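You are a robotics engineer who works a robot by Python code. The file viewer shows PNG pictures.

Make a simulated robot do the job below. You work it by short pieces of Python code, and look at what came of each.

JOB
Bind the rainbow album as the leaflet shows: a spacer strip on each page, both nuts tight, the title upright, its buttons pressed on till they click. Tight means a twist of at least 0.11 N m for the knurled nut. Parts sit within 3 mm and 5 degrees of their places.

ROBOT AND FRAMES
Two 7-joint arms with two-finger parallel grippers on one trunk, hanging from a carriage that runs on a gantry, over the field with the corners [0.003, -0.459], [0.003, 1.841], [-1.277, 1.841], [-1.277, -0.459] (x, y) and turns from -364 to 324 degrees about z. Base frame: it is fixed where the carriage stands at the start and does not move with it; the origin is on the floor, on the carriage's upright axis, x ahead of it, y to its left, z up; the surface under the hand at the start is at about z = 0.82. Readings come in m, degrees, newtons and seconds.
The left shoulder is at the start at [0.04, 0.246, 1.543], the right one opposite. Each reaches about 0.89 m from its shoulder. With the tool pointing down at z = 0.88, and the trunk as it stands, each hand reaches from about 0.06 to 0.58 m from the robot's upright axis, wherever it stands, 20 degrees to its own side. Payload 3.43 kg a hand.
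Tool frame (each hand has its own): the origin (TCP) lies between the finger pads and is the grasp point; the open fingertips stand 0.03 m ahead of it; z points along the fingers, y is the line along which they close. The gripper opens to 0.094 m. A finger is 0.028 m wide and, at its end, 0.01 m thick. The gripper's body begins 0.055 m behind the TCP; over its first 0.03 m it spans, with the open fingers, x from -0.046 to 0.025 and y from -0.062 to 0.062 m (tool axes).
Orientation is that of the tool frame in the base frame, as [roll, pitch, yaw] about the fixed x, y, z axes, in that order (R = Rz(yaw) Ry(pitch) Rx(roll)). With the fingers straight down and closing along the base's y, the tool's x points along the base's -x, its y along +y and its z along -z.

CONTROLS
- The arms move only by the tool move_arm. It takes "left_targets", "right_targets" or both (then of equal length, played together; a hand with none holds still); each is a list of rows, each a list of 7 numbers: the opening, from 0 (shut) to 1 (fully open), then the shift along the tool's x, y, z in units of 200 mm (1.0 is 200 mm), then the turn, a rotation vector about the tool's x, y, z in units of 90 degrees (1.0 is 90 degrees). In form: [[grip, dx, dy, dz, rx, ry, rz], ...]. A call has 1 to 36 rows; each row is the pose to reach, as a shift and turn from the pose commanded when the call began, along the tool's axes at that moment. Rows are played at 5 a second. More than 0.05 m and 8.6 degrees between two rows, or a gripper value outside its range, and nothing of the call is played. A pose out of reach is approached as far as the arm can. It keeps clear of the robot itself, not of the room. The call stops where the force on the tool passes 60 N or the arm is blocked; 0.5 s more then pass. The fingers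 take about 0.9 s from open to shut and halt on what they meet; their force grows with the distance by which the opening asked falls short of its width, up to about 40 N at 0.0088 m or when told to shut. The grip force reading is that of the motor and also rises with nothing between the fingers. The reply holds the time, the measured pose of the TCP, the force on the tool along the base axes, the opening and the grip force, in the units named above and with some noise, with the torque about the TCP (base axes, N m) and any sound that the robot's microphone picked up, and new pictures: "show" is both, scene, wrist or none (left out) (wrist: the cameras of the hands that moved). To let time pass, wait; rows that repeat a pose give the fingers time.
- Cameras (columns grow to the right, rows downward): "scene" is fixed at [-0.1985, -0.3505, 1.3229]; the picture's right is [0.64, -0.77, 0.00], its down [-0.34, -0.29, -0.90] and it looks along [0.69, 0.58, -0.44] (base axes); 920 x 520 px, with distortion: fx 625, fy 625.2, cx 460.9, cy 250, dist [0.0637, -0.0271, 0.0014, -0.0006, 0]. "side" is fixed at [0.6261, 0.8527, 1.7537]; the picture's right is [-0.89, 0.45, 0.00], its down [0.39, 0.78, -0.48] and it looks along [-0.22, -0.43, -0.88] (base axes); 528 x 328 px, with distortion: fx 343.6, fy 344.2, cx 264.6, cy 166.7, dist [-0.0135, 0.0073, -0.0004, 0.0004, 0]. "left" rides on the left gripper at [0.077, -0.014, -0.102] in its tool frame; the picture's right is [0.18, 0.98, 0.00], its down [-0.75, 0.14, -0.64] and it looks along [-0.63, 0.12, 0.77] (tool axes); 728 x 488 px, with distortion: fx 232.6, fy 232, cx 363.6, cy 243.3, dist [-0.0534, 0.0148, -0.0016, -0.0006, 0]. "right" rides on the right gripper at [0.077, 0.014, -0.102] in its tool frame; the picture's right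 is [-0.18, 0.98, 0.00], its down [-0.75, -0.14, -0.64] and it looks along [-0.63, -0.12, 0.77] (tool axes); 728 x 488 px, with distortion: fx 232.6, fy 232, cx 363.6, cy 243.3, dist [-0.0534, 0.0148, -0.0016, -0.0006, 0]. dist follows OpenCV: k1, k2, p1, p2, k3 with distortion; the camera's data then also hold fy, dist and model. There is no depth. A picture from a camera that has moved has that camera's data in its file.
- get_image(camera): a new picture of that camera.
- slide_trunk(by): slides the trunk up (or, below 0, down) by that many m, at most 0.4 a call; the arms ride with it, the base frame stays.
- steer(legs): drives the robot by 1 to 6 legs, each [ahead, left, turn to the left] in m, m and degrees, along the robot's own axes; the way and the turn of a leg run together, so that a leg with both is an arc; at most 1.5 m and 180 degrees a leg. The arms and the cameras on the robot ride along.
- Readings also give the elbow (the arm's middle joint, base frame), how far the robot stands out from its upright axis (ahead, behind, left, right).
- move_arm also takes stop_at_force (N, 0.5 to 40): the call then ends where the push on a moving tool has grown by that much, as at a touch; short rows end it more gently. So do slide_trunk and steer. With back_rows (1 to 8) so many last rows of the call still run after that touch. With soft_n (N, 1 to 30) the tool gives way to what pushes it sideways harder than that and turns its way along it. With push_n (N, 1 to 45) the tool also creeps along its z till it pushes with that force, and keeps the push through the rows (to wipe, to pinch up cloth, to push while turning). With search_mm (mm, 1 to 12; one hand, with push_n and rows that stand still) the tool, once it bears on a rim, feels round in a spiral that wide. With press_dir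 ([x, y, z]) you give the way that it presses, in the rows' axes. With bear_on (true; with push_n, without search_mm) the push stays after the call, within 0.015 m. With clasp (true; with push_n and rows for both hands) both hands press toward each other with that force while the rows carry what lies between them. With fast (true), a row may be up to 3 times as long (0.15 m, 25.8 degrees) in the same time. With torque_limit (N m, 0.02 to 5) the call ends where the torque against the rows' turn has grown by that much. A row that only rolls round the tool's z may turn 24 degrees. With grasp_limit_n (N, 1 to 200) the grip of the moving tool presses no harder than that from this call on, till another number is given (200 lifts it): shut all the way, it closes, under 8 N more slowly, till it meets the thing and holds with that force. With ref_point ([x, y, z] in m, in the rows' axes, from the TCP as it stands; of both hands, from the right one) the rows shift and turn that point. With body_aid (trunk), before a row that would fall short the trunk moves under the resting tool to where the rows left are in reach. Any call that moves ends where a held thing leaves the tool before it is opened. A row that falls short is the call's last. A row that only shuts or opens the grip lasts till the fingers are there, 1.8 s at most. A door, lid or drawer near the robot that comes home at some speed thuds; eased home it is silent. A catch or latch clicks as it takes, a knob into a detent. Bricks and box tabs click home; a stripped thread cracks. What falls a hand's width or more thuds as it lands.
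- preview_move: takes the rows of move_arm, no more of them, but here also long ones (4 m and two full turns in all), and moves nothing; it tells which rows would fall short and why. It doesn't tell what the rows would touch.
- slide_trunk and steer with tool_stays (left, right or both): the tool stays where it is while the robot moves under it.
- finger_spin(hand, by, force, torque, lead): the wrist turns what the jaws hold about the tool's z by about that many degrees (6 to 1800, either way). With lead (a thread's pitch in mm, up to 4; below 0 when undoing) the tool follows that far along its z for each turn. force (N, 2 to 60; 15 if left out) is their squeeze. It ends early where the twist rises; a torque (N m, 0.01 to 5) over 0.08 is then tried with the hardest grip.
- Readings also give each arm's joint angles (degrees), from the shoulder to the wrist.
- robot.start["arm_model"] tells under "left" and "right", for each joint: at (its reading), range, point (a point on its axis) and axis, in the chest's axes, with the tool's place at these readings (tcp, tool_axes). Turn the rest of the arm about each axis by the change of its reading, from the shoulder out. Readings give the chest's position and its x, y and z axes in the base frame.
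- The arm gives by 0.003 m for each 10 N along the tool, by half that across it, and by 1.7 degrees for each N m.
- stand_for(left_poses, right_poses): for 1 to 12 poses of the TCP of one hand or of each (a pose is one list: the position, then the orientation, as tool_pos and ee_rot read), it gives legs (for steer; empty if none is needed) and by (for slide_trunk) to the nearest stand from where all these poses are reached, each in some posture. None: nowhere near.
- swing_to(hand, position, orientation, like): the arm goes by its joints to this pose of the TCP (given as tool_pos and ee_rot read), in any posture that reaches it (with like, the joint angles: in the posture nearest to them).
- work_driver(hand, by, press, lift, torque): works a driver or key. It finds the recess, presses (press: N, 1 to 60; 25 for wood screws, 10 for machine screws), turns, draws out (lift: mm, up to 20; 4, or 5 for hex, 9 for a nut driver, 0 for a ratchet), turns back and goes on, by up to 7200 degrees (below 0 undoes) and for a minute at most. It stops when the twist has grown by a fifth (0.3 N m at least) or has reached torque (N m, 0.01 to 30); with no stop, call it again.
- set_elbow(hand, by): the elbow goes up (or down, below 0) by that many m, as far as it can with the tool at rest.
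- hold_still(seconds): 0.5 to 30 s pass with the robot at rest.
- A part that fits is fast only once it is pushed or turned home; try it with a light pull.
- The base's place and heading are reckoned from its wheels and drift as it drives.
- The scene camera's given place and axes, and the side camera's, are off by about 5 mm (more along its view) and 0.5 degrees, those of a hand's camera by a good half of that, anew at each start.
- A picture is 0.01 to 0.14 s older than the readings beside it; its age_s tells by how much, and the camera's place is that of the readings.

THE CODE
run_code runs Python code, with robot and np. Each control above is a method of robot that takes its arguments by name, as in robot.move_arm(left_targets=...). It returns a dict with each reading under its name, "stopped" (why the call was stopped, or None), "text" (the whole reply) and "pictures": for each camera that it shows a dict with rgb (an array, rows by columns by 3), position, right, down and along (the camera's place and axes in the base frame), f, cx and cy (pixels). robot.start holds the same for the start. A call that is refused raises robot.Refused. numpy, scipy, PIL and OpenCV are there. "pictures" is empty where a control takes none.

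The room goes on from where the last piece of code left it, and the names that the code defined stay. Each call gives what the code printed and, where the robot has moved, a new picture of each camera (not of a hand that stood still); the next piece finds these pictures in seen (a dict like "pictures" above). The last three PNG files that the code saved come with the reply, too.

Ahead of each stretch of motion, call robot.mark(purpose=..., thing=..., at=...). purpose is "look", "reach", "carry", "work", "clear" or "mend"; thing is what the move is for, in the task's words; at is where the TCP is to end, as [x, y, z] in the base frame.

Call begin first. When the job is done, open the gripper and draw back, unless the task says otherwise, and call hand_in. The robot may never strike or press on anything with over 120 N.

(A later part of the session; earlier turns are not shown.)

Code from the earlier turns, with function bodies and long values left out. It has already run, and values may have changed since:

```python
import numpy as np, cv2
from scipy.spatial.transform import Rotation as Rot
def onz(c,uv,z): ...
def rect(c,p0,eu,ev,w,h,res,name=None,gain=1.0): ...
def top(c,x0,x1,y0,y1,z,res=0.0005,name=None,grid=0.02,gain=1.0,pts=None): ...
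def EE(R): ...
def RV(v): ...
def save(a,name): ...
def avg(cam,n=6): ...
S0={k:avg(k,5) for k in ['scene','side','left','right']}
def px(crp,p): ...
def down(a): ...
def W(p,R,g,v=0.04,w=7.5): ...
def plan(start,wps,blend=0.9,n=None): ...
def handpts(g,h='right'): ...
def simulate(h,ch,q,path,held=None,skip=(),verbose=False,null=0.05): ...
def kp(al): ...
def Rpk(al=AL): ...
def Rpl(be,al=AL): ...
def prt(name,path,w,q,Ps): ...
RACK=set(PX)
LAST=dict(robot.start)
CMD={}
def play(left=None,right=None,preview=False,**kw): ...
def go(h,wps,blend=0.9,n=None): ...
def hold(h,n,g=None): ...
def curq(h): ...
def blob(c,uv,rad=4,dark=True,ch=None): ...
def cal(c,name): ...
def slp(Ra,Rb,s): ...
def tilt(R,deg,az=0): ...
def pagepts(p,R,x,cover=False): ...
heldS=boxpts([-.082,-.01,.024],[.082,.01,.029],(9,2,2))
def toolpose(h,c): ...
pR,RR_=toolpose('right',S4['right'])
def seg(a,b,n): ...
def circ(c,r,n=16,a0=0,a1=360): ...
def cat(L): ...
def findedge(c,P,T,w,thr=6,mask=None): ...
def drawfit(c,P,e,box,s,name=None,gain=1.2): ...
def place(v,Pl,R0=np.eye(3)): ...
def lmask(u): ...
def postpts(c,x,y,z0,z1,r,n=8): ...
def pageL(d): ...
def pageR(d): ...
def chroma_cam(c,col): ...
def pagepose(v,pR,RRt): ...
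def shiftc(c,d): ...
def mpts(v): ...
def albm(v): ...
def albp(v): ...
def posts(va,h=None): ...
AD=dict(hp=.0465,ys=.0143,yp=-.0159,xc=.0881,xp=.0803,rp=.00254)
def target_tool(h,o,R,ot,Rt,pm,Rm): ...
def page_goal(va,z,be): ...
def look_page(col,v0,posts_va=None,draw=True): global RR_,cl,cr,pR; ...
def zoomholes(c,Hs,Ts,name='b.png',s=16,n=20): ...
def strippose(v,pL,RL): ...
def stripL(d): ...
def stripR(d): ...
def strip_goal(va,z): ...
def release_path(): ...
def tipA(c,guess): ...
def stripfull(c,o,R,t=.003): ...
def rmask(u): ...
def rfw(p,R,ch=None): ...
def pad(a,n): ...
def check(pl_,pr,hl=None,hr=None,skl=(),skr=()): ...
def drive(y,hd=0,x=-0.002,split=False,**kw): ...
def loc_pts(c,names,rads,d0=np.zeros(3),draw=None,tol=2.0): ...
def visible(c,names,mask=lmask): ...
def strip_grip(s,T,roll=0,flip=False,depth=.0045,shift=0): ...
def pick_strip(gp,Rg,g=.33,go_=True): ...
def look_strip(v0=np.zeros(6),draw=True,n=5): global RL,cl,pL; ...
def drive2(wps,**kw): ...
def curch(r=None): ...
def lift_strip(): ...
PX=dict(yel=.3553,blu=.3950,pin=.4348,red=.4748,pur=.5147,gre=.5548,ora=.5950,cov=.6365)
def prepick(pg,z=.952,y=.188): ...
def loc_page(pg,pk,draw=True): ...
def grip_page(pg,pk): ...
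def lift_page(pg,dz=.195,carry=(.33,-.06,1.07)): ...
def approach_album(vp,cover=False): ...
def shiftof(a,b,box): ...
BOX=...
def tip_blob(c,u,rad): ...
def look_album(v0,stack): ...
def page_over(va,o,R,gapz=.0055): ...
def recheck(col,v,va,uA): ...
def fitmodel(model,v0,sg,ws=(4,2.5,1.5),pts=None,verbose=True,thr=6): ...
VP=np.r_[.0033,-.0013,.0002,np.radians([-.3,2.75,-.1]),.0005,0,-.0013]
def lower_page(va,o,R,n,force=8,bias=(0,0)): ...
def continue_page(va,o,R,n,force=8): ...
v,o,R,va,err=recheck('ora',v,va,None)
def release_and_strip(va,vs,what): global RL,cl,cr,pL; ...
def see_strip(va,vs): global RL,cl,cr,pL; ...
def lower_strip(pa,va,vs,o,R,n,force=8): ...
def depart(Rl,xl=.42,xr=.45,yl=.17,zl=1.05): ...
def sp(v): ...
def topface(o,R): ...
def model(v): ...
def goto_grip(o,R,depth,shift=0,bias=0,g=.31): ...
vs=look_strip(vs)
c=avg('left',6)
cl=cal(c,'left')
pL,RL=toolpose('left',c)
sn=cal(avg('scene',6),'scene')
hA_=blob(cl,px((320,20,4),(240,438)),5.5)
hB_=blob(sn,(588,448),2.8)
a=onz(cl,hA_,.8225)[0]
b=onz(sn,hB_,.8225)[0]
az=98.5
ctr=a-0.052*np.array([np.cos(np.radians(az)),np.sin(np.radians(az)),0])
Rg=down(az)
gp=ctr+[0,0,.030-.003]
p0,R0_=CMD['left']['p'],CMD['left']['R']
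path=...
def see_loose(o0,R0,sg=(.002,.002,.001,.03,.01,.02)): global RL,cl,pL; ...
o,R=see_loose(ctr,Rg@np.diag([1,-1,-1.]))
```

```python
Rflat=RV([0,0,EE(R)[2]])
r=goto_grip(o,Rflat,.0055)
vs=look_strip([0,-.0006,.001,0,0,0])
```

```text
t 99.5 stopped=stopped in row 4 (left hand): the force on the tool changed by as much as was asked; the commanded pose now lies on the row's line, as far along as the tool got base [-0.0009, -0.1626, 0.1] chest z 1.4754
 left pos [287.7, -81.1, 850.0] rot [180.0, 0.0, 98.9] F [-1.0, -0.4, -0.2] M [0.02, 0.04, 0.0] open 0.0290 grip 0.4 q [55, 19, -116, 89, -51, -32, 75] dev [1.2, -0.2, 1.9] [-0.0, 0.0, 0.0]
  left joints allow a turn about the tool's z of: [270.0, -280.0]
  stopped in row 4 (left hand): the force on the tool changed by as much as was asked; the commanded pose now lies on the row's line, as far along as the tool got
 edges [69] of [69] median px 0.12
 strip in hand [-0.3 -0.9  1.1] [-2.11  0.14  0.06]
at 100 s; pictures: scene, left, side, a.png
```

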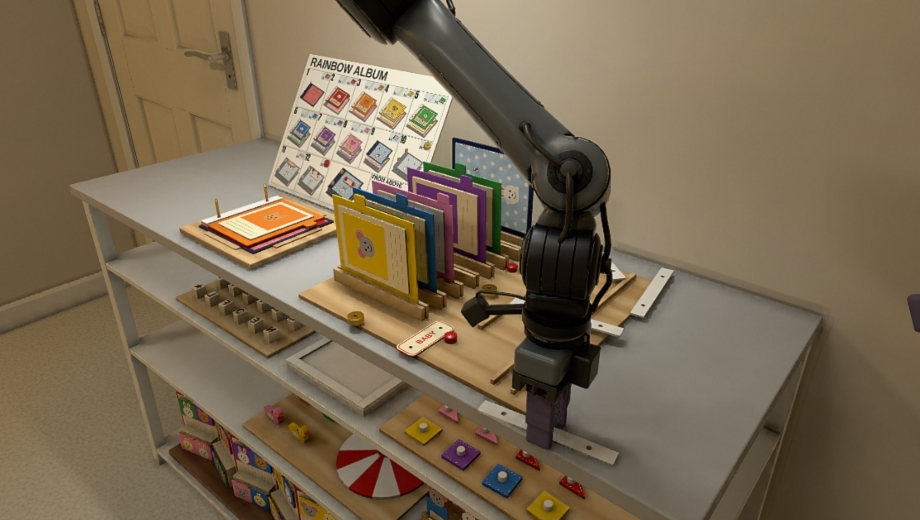

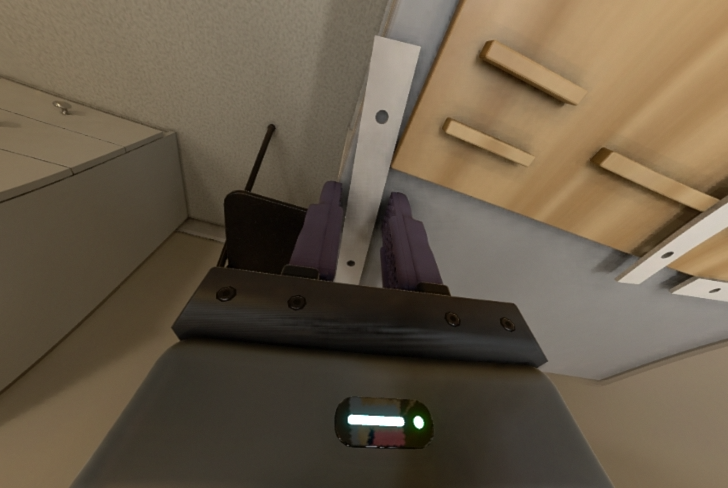

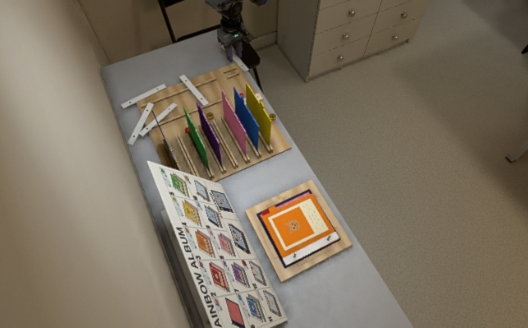

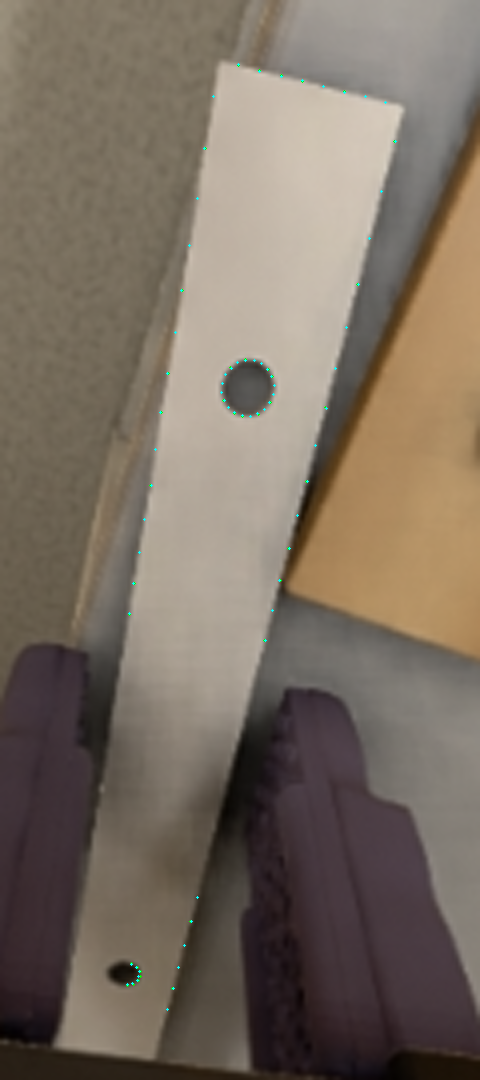

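```python
p,R_=CMD['left']['p']+[0,0,-.0003],CMD['left']['R']
r=play(left=[(p,R_,.15)]*2,grasp_limit_n=15)
vs=look_strip(vs)
```

```text
t 101.2 stopped=None base [-0.0009, -0.1626, 0.1] chest z 1.4754
 left pos [287.5, -81.2, 850.2] rot [180.0, 0.0, 98.9] F [0.0, 0.5, 0.4] M [0.01, 0.0, 0.0] open 0.0193 grip 11.6 q [55, 19, -116, 89, -51, -32, 75] dev [-0.2, -0.1, 0.5] [0.0, 0.0, 0.0]
  left joints allow a turn about the tool's z of: [270.0, -280.0]
 edges [69] of [69] median px 0.12
 strip in hand [-1.1 -0.7  1.1] [-2.54  0.2   0.2 ]
at 101 s; pictures: scene, left, side, a.png
```

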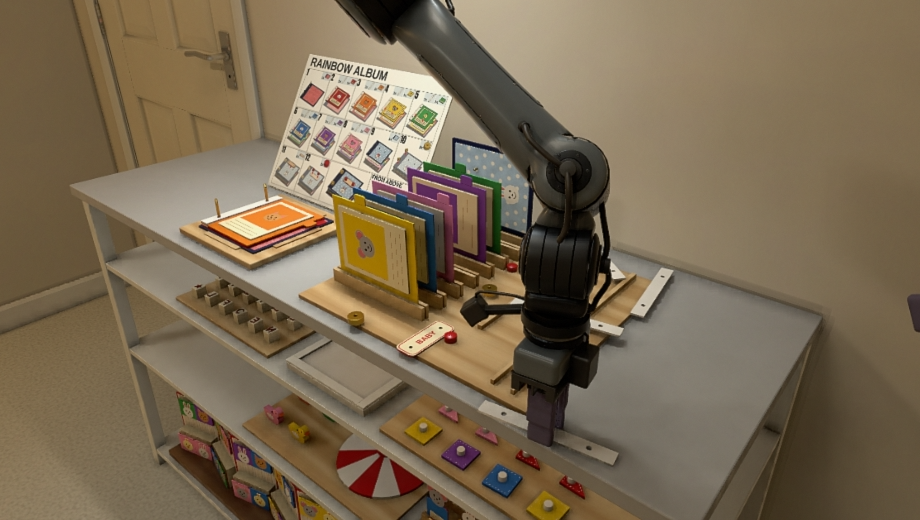

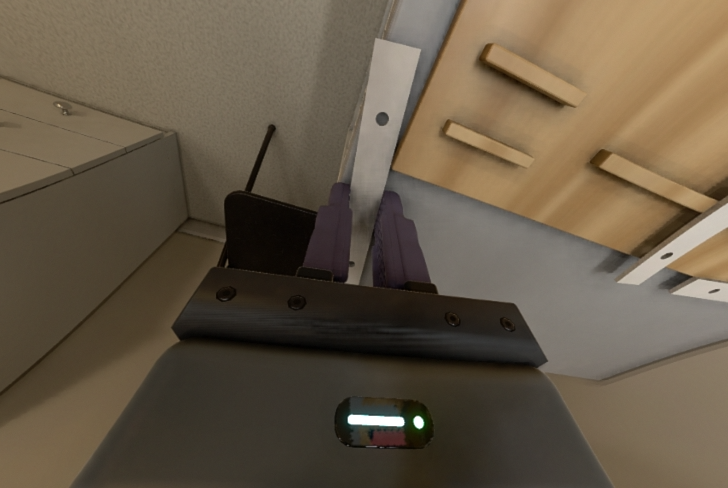

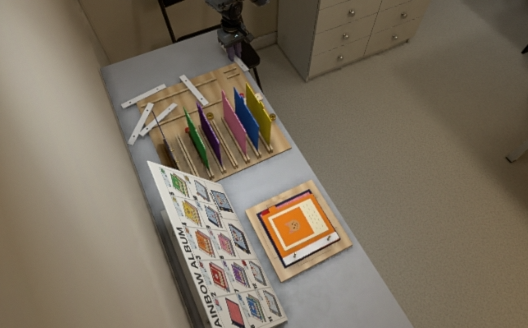

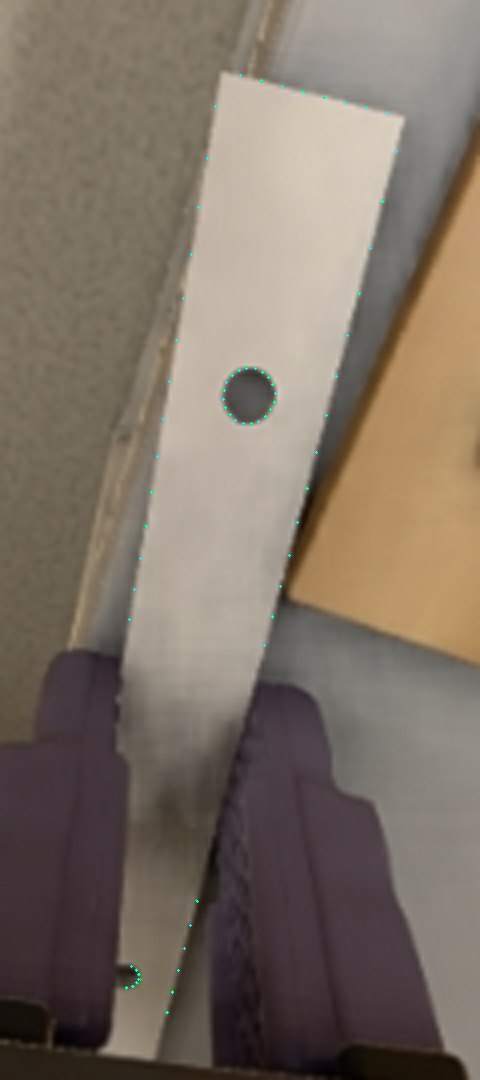

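```python
p0,R0_=CMD['left']['p'],CMD['left']['R']; pe,Re=rfw([.405,.17,1.05],tilt(down(180),6))
path=plan(W(p0,R0_,0),[W(p0+[0,0,.022],R0_,0,v=.01),W(p0+[.05,0,.06],slp(R0_,Re,.15),0,v=.025),W([.385,-.015,1.02],slp(R0_,Re,.7),0),W(pe,Re,0)],blend=.7)
q,w,Ps=simulate('left',curch(),curq('left'),path,heldS,null=.07,skip=('table','tray')); prt('L',path,w,q,Ps); t=play(left=path,preview=True); print(t)
if 'every' in t:
    robot.mark(purpose='carry',thing='spacer strip',at=pe.tolist())
    r=play(left=path,grasp_limit_n=15); vs=look_strip(vs)
    if r['stopped'] is None and r['left_opening']>.016:
        robot.mark(purpose='reach',thing='yellow page',at=[.358,.188,.952])
        y0=LAST['chest position'][1]
        r=drive2([(-.026,y0+.11,25),(-.002,.10,25)])
```

```text
L        16 err 0@0 lim 11@12 arm 186yel@0 body 159blu@11 fin 164blu@15 held 157yel@10 [75, 39, -101, 111, -72, -24, 160] [0.31 0.27 1.39]
every row is in reach
t 105.5 stopped=None base [-0.0009, -0.1626, 0.1] chest z 1.4764
 left pos [405.2, 8.5, 1050.6] rot [179.9, 5.9, -179.7] F [0.1, 0.1, 0.2] M [0.02, 0.01, -0.02] open 0.0193 grip 12.4 q [73, 40, -99, 110, -73, -24, 159] dev [0.7, 1.2, 0.6] [0.1, 0.1, 0.2]
  left joints allow a turn about the tool's z of: [340.0, -10.0]
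 edges [68] of [69] median px 0.12
 strip in hand [-1.1 -0.6  1.2] [-0.93  0.27  0.22]
t 109.7 stopped=None base [-0.0002, 0.0999, 24.2] chest z 1.4753
 left pos [295.4, 424.9, 1048.8] rot [-180.0, 5.9, -155.4] F [-0.7, -0.5, 0.0] M [-0.06, 0.02, -0.01] open 0.0193 grip 12.0 q [73, 40, -99, 111, -73, -25, 159] dev [0.0, 0.0, 0.4] [0.0, 0.0, 0.0]
 right pos [414.8, 48.7, 1075.2] rot [-179.8, 60.0, -90.3] F [0.3, 0.5, 1.0] M [-0.01, 0.02, -0.02] open 0.0239 grip 0.1 q [-20, 61, -12, 117, -35, 9, 32] dev [0.0, 0.0, 0.4] [0.0, 0.0, 0.0]
at 110 s; pictures: scene, right, left, side, a.png
```

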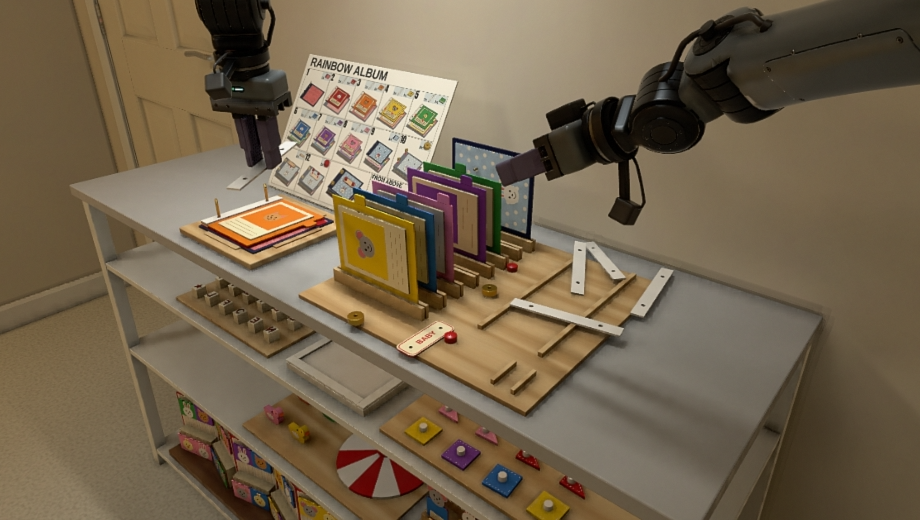

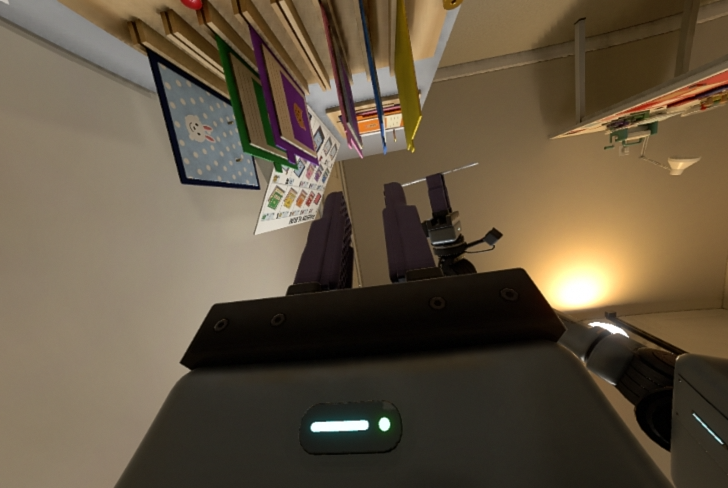

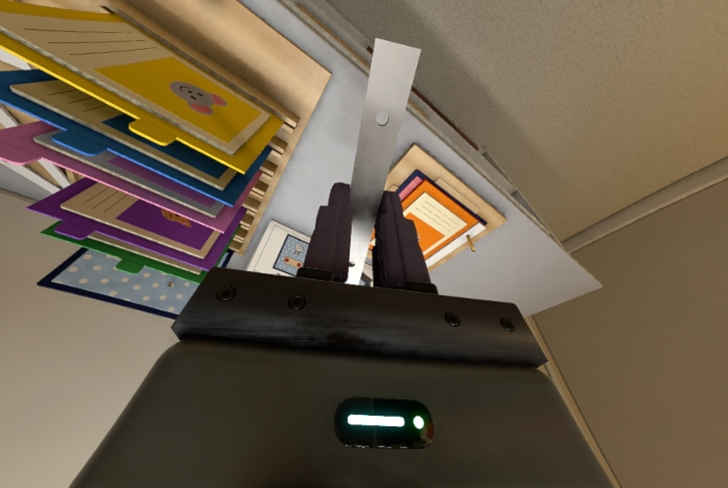

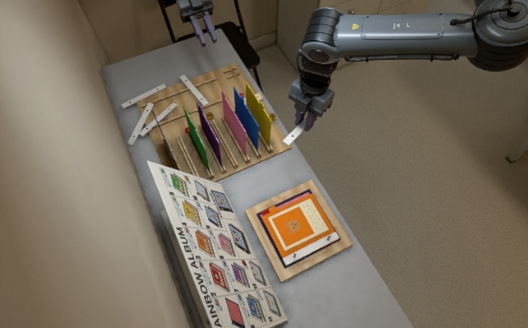

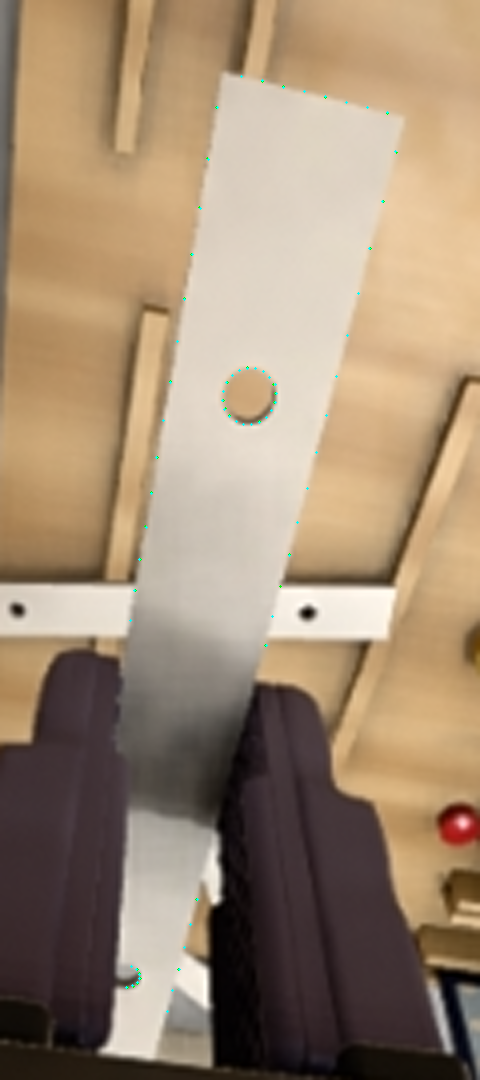

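```python
PX={k:v+(.0045 if k!='cov' else .004) for k,v in PX.items()}
def prepick(pg,z=.952,y=.187,yaw=2.7):
    pk=np.array([PX[pg]-.001,y,z]); Rk=RV([0,0,yaw])@Rpk(); pre=pk-.055*Rk[:,2]
    path=go('right',[W([pre[0],pre[1]-.02,pre[2]+.035],Rk,.25),W(pre,Rk,.25,v=.02)],blend=.7)
    if check(None,path,heldS): play(right=path)
    return pk
pk=prepick('yel')
def slot_view(pg):
    global crk,pR,RR_
    c=avg('right',6); crk=cal(c,'right'); pR,RR_=toolpose('right',c); x=PX[pg]
    # picture of the plane of the pages' near edges, and of the slots' far ends
    a=rect(crk,[x-.025,.1838,1.0],[1,0,0],[0,0,-1],.05,.18,.0002,gain=1.8); b=rect(crk,[x-.025,.3615,.90],[1,0,0],[0,0,-1],.05,.08,.0002,gain=1.8); d=rect(crk,[x-.025,.169,.90],[1,0,0],[0,0,-1],.05,.08,.0002,gain=1.8)
    im=np.zeros((900,520,3),np.uint8); im[:,:250]=a; im[:400,270:]=b; im[500:,270:]=d
    for k in range(-20,21,5):
        for off in (0,270):
            u=int(125+k*5)+off
            for vv_ in range(0,900,50): cv2.line(im,(u,vv_),(u,vv_+4),(0,255,255),1)
            if k%10==0: cv2.putText(im,str(k),(u-8,20),0,.4,(0,255,255),1)
    save(cv2.resize(im,None,fx=1.5,fy=1.5,interpolation=cv2.INTER_CUBIC),'a.png'); print('centre x',x,'tool x',pR[0])
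slot_view('yel')
```

```text
right    7 err 0@0 lim 27@0 arm 166yel@6 body 83blu@6 fin 10yel@6 [-8, 43, -32, 105, -34, 1, 18] [ 0.22 -0.31  1.22]
gap 234 every row is in reach
t 111.6 stopped=None base [-0.0002, 0.0999, 24.2] chest z 1.4753
 right pos [360.5, 138.0, 978.5] rot [-179.8, 60.3, -87.1] F [-1.0, -0.5, 0.2] M [0.02, -0.01, -0.01] open 0.0239 grip 0.2 q [-8, 42, -30, 104, -35, 1, 17] dev [-0.5, -1.4, -1.0] [0.3, -0.1, 0.0]
  right joints allow a turn about the tool's z of: [170.0, -200.0]
centre x 0.3598 tool x 0.3597264370334729
at 112 s; pictures: scene, right, side, a.png
```

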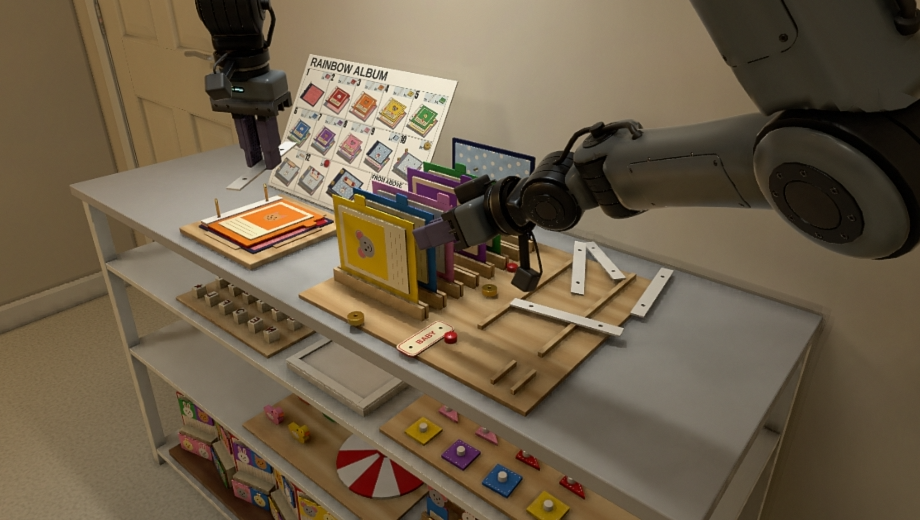

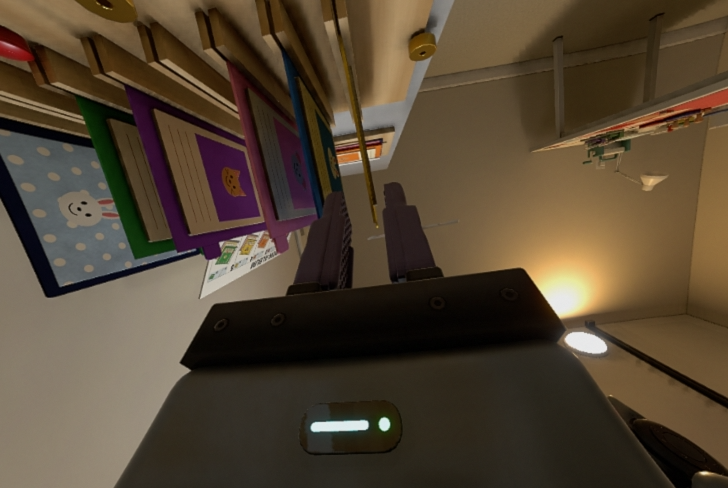

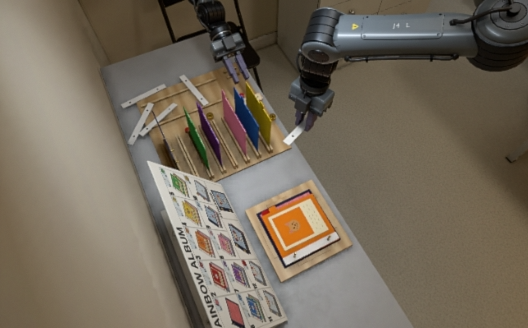

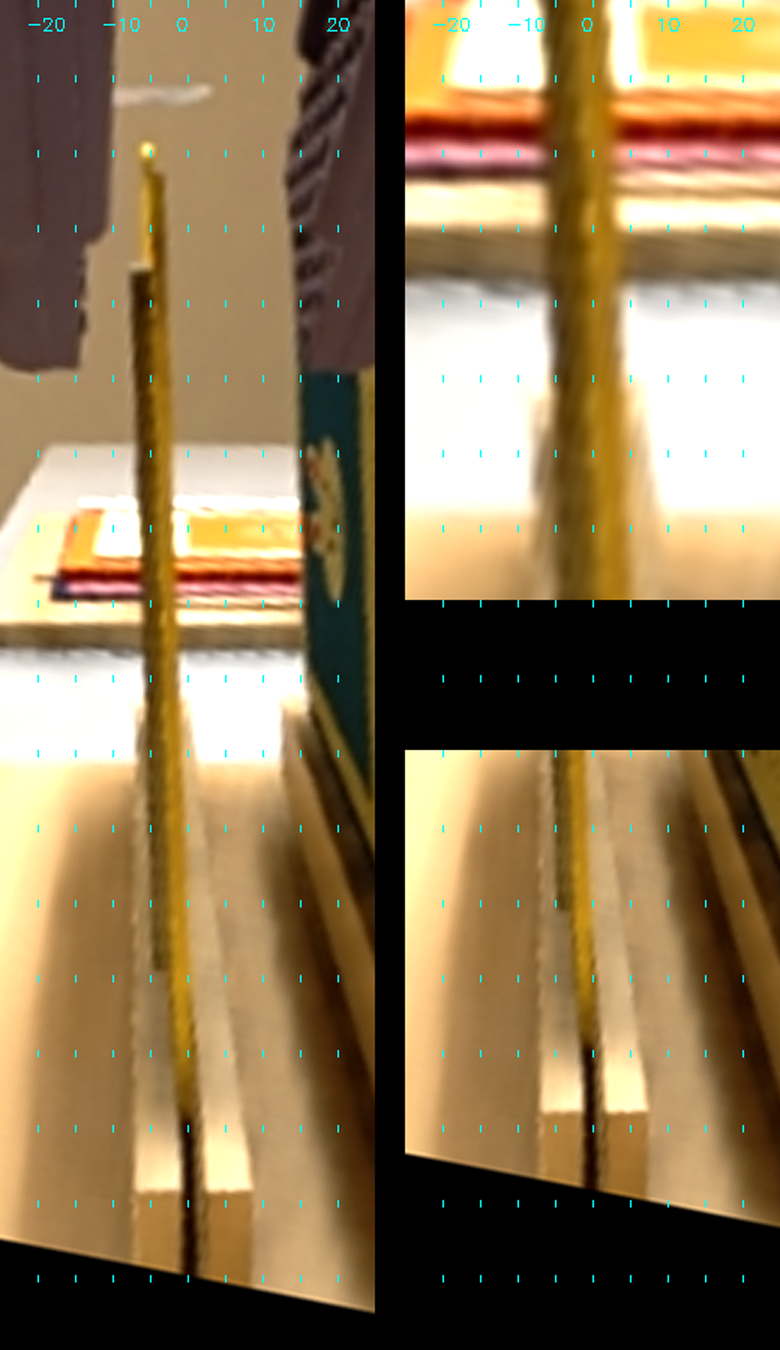

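```python
def grip_page(slotx,yaw=3.0,y=.187,z=.952):
    Rk=RV([0,0,yaw])@Rpk(); pk=np.array([slotx-.0008,y,z])+(CMD['right']['p']-pR)*[1,.5,.5]
    return play(right=go('right',[W(pk,Rk,.25,v=.025)],blend=.6)+[(pk,Rk,0)])
r=grip_page(.3599)
```

```text
t 114.3 stopped=None base [-0.0002, 0.0999, 24.2] chest z 1.4753
 right pos [359.3, 187.4, 953.7] rot [180.0, 60.2, -86.8] F [-1.7, 1.0, 0.9] M [0.12, 0.09, 0.15] open 0.0061 grip 40.4 q [-2, 35, -35, 97, -35, -2, 14] dev [-1.1, 0.0, 1.3] [0.2, 0.0, 0.2]
  right joints allow a turn about the tool's z of: [190.0, -210.0]
at 114 s; pictures: scene, right, side
```

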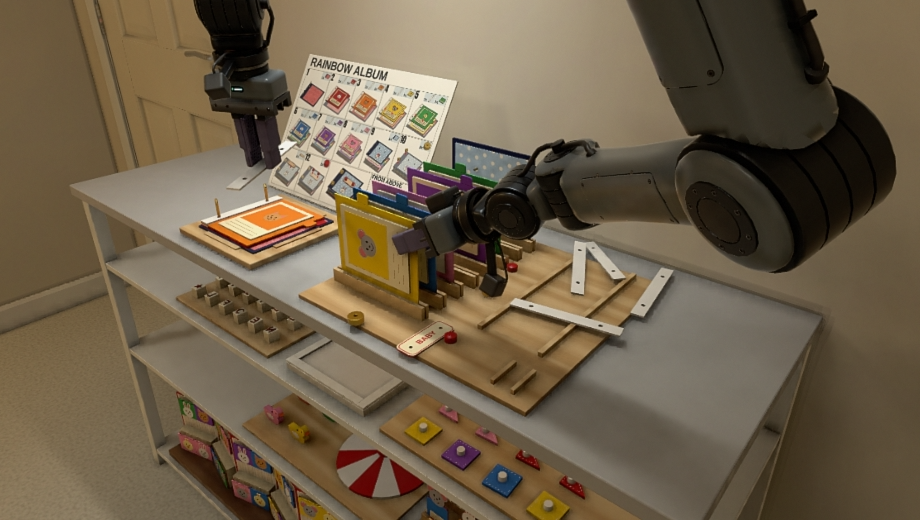

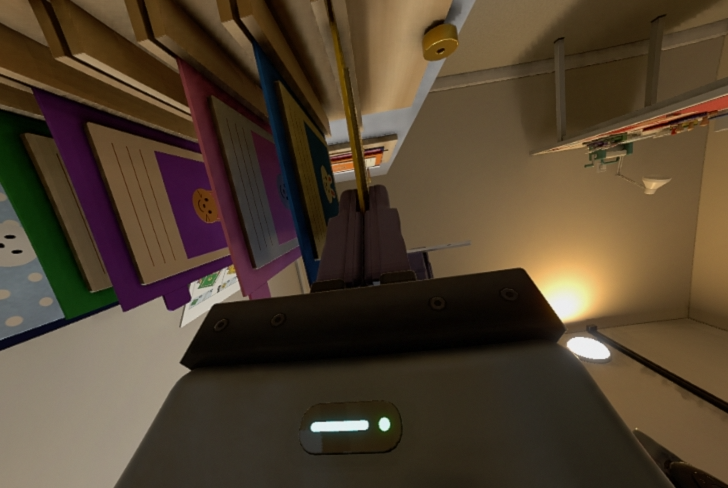

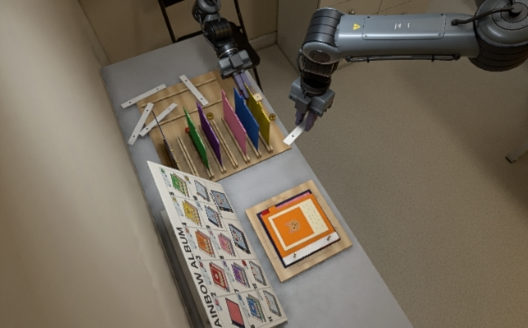

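```python
def lift_page(pg,dz=.195,carry=(.33,-.07,1.07),zm=1.135,dy=-.02):
    pk,Rk=CMD['right']['p'],CMD['right']['R']; held=pagepts(pk,Rpk(),pk[0]+.0015,pg=='cov'); RACK.discard(pg)
    pe,Re=rfw(carry,RV([0,-2.75,0])@Rpl(6))
    wps=[W(pk+[0,0,.045],Rk,0,v=.022),W(pk+[0,dy,dz],Rk,0),W(np.r_[.5*(pk[:2]+pe[:2]+[0,dy]),zm],slp(Rk,Re,.55),0),W(pe,Re,0)]
    return go('right',wps),held
pr,held=lift_page('yel',dz=.14,zm=1.10,dy=-.03)
ok=check(None,pr,heldS,held,skr=('slots','tray','table'))
if ok:
    robot.mark(purpose='carry',thing='yellow page and spacer strip to the album',at=[.325,.57,.877])
    r=play(right=pr)
    if r['stopped'] is None and .004<r['right_opening']<.008:
        r=drive2([(-.002,.58,0)])
        if r['stopped'] is None: r=approach_album(VP)
        v,o,R=look_page('yel',VP); va=look_album(va,2*.0052)
```

```text
right    21 err 0@0 lim 22@5 arm 118blu@0 body 35blu@0 fin 19blu@0 held 31blu@0 [-37, 15, -21, 115, -4, 14, 80] [ 0.01 -0.25  1.19]
gap 60 every row is in reach
t 119.2 stopped=None base [-0.0002, 0.0999, 24.2] chest z 1.4753
 right pos [328.1, 173.3, 1071.1] rot [90.6, 6.9, 144.3] F [0.0, 0.0, -0.9] M [-0.01, 0.03, -0.02] open 0.0060 grip 40.1 q [-39, 10, -16, 114, -12, 14, 77] dev [0.6, -0.1, 1.1] [-0.2, -0.3, -0.1]
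  right joints allow a turn about the tool's z of: [100.0, -270.0]
t 122.3 stopped=None base [-0.0059, 0.577, 0.8] chest z 1.4765
 left pos [396.4, 758.2, 1050.8] rot [-179.8, 5.8, -178.8] F [-0.9, -0.2, 0.7] M [-0.02, 0.02, 0.0] open 0.0193 grip 12.0 q [73, 40, -99, 111, -73, -25, 159] dev [0.0, 0.0, 0.4] [0.0, 0.0, 0.0]
 right pos [325.7, 514.2, 1069.3] rot [90.6, 6.8, 120.8] F [-1.3, 0.1, -1.2] M [0.02, 0.07, 0.0] open 0.0060 grip 40.0 q [-39, 10, -16, 114, -12, 14, 77] dev [0.0, 0.0, 0.4] [0.0, 0.0, 0.0]
left     7 err 0@0 lim 12@0 arm 194leaf@6 body 149leaf@6 fin 86album@6 held 78leaf@6 [65, 31, -103, 90, -64, -21, 146] [0.3  0.98 1.34]
right    7 err 0@0 lim 29@0 arm 89table@6 body 28board@6 fin 54album@6 held 54album@6 [-24, 6, -24, 77, -6, 36, 75] [-0.07  0.31  1.16]
gap 66 every row is in reach
t 124.1 stopped=None base [-0.0059, 0.5774, 0.8] chest z 1.4760
 left pos [409.1, 741.1, 950.2] rot [-179.8, 0.2, 179.8] F [-0.9, -0.1, -0.7] M [0.01, 0.0, 0.01] open 0.0193 grip 12.8 q [65, 31, -102, 90, -64, -22, 146] dev [0.1, -0.9, -0.8] [-0.2, -0.2, -0.0]
 right pos [323.3, 542.3, 910.0] rot [91.1, 6.8, 119.8] F [-0.7, 0.0, -0.6] M [-0.02, 0.02, -0.01] open 0.0060 grip 39.7 q [-25, 4, -20, 77, -11, 35, 71] dev [-0.2, 0.6, 0.0] [0.3, 0.3, -0.0]
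  left joints allow a turn about the tool's z of: [340.0, -30.0]
  right joints allow a turn about the tool's z of: [110.0, -300.0]
 edges [133, 34] of [144, 34] median px 0.11
 grip [ 3.2 -1.8 -0.2] [-0.16  2.97 -0.07] [ 1.  -0.5 -1.4] holes [[352.93, 654.57, 896.27], [456.93, 654.2, 895.33]] rpy [-6.71  0.52 -0.21]
 tip A predicted [284.9  81.2] found [291.0988  84.371 ]
 edges [30] of [48] median px 0.20
 posts [[357.49, 686.85, 882.86], [461.3, 680.57, 882.86]] yaw -3.46
at 124 s; pictures: scene, right, left, side, a.png, b.png
```

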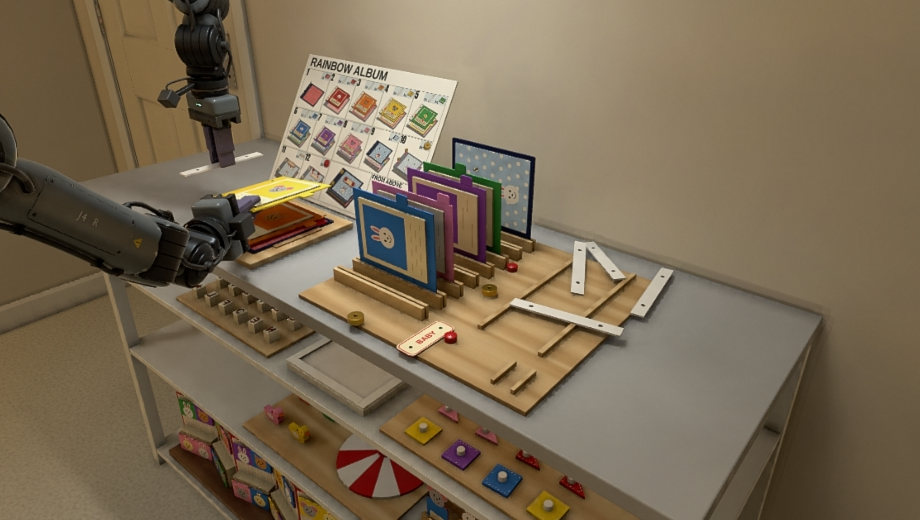

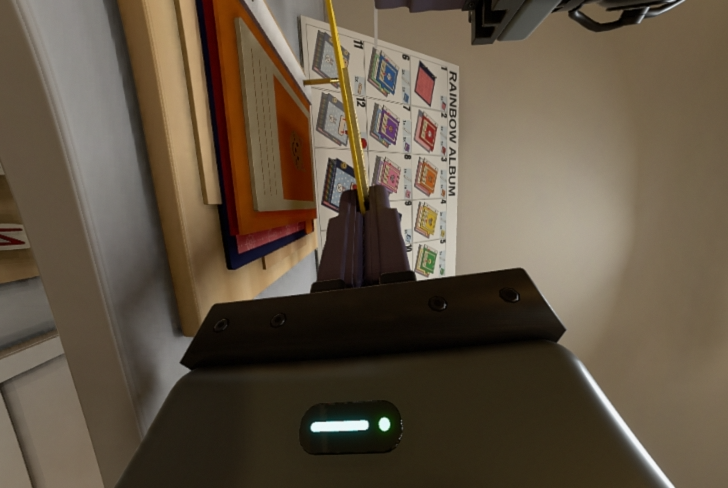

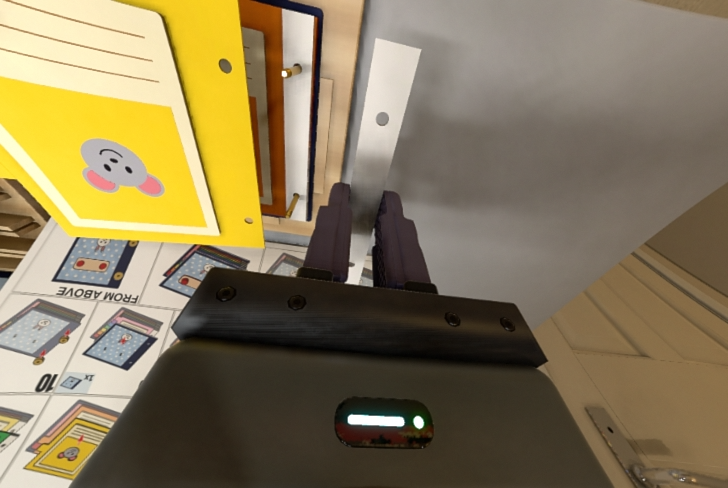

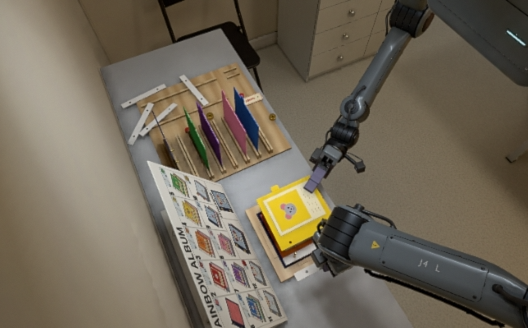

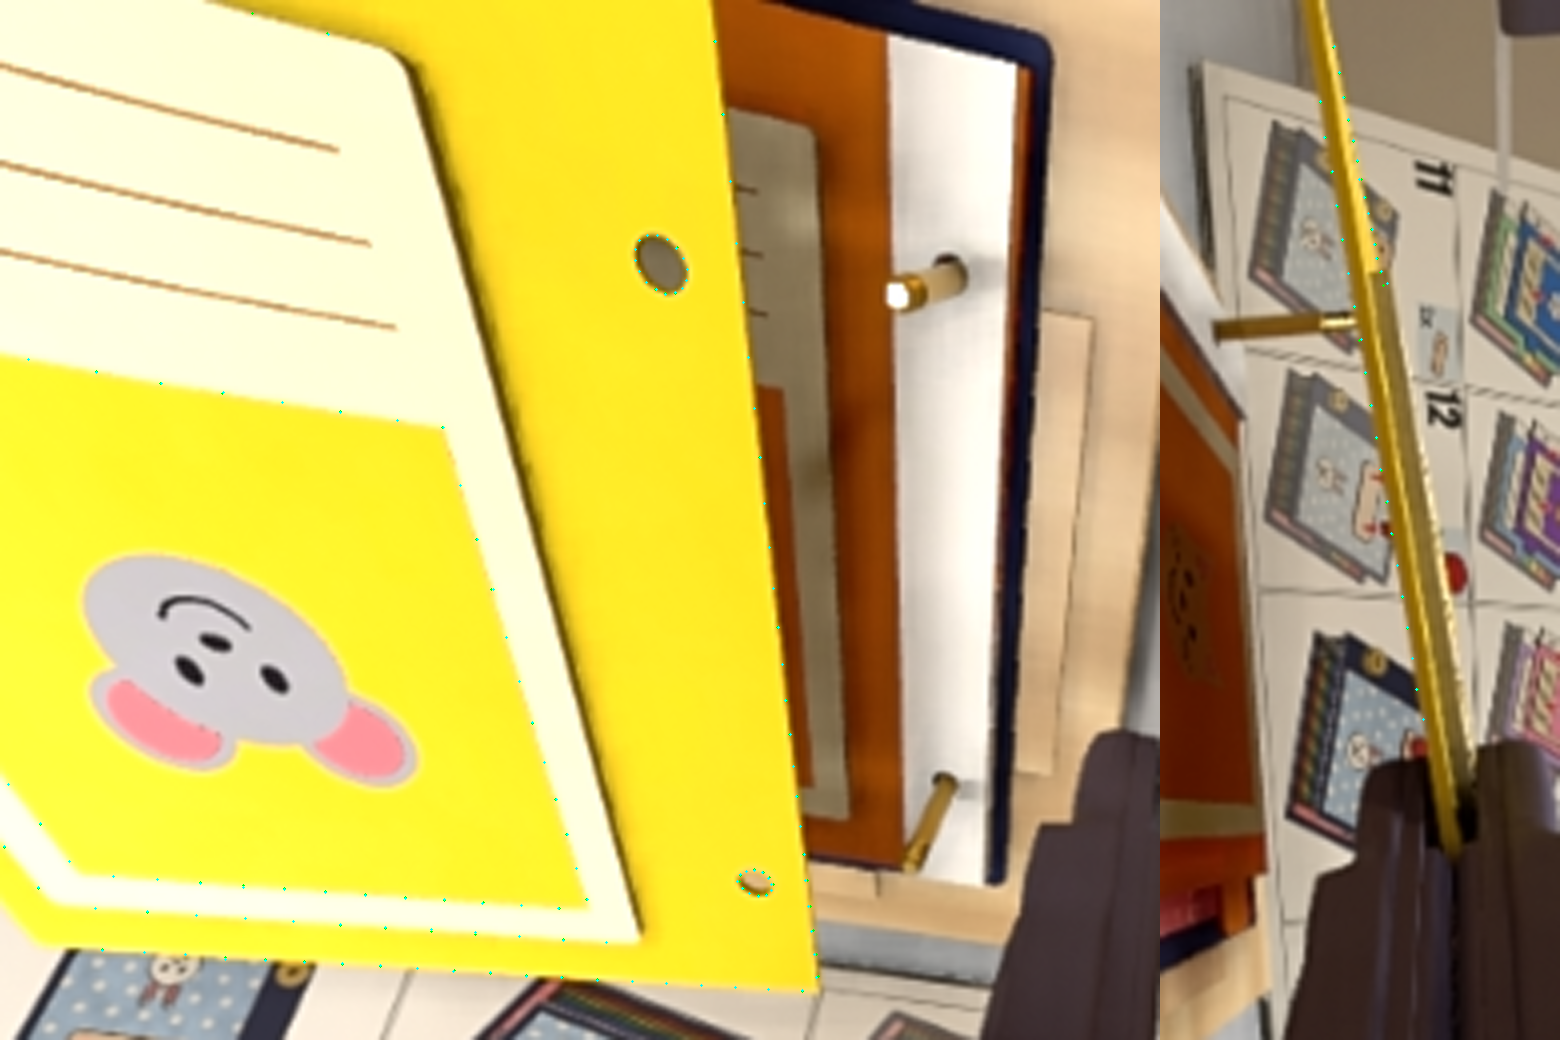

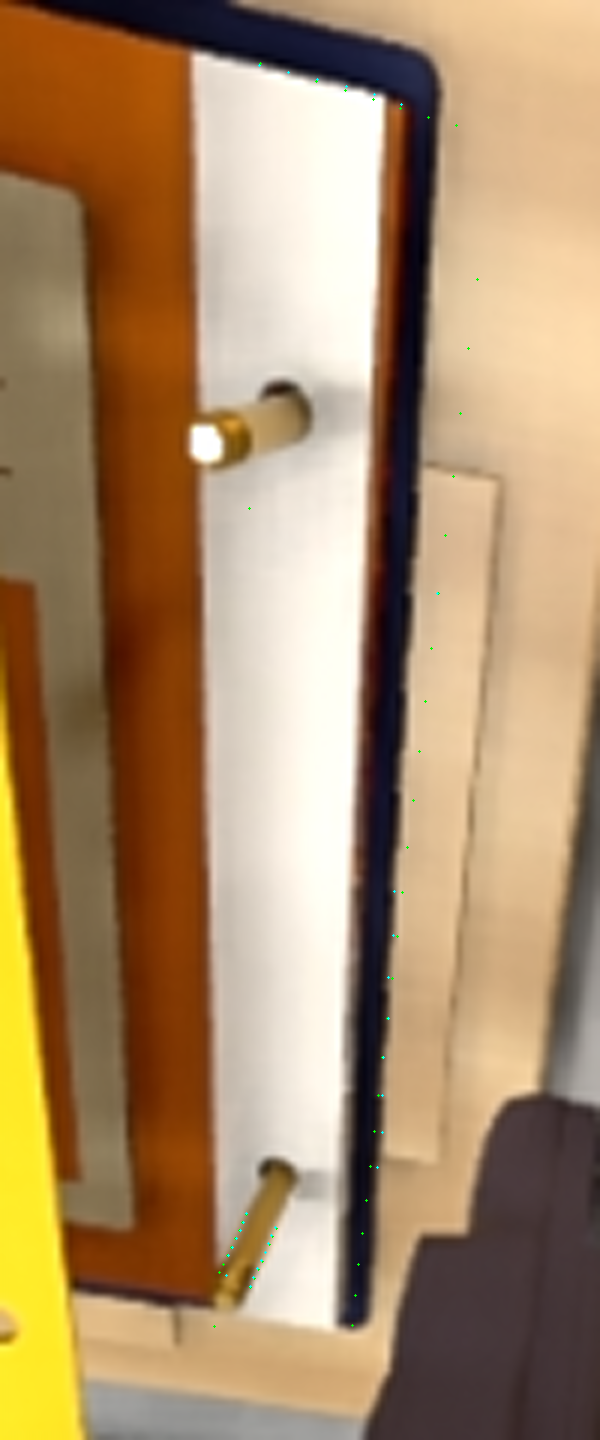

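View /workdir/runs/start0/b.png

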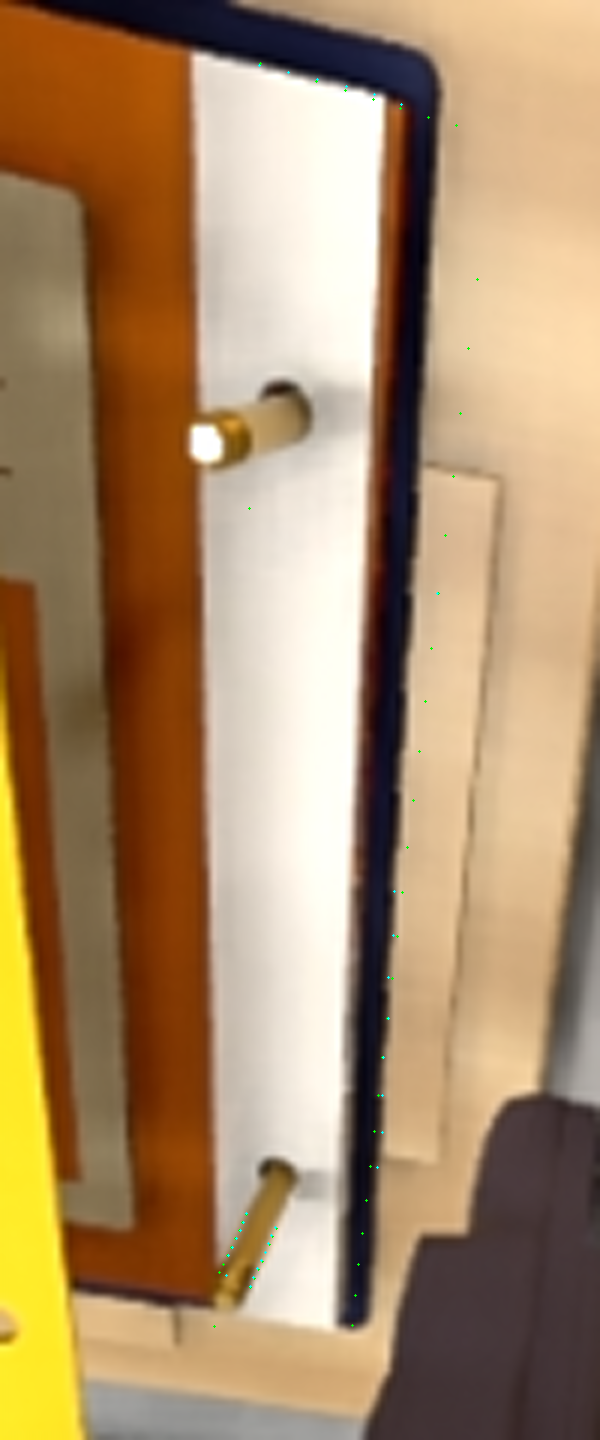

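```python
VA0=np.array([0.4065,0.6825,0.8358,-0.005,0.0465])
def tip_at(c,u,r=4.3,thr=215):
    """centroid of the tip's white face near a picked pixel"""
    s=8;n=8;x0,y0=int(round(u[0]))-n,int(round(u[1]))-n
    w=cv2.resize(c['rgb'][y0:y0+2*n+1,x0:x0+2*n+1].astype(np.float32),None,fx=s,fy=s,interpolation=cv2.INTER_CUBIC)
    yy,xx=np.mgrid[:w.shape[0],:w.shape[1]]; U=x0+(xx+.5)/s-.5; V=y0+(yy+.5)/s-.5; b=np.array(u,float)
    for _ in range(3):
        m=(np.hypot(U-b[0],V-b[1])<r)&(w[...,2]>thr*.65); b=np.array([U[m].mean(),V[m].mean()])
    return b,np.sqrt(m.sum()/s/s/np.pi)
def look_album(uA,stack,v0=None,refine=True):
    c=cl; sg=[.002,.002,.0004,.01]; v0=VA0.copy() if v0 is None else v0
    b,r=tip_at(c,uA) if refine else (np.array(uA,float),0)
    pa=onz(c,b,v0[2]+v0[4])[0]; v1=v0[:4].copy(); v1[:2]+=(pa-posts(v0)[0])[:2]
    def albm(v):
        x,y,z,yaw=v; R=RV([0,0,np.degrees(yaw)]); o=np.array([x,y,z]); f=lambda L:(L[0]@R.T+o,L[1]@R.T); d=AD
        B=o+R@[.052,0,0]
        L=[f(seg([-.075,d['ys'],-.001],[.082,d['ys'],-.001],24)),f(seg([-d['xc'],.008,0],[-d['xc'],-.012,0],8))]
        if stack<.024: L.append(postpts(c,B[0],B[1],z+stack+.006,z+.036,d['rp']))
        return [(c,*cat(L),lmask)]
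    v,E=fitmodel(albm,v1,sg,ws=(3,2,1.5),pts=lambda v:[(c,posts(np.r_[v,AD['hp']])[:1],b[None],.08)])
    v=np.r_[v,AD['hp']]; print(' tip',np.round(b,2),'r %.1f'%r,'posts',np.round(posts(v)*1000,2).tolist(),'yaw %.2f'%np.degrees(v[3]))
    drawfit(c,np.vstack([albm(v[:4])[0][1],posts(v)]),E[0],(250,0,350,240),6,'b.png')
    return v
va=look_album((284.0,73.3),.0104)
```

```text
edges [41] of [48] median px 0.14
 tip [283.84  73.48] r 2.9 posts [[352.61, 682.57, 882.65], [456.61, 682.29, 882.65]] yaw -0.15
at 124 s; pictures: b.png
```

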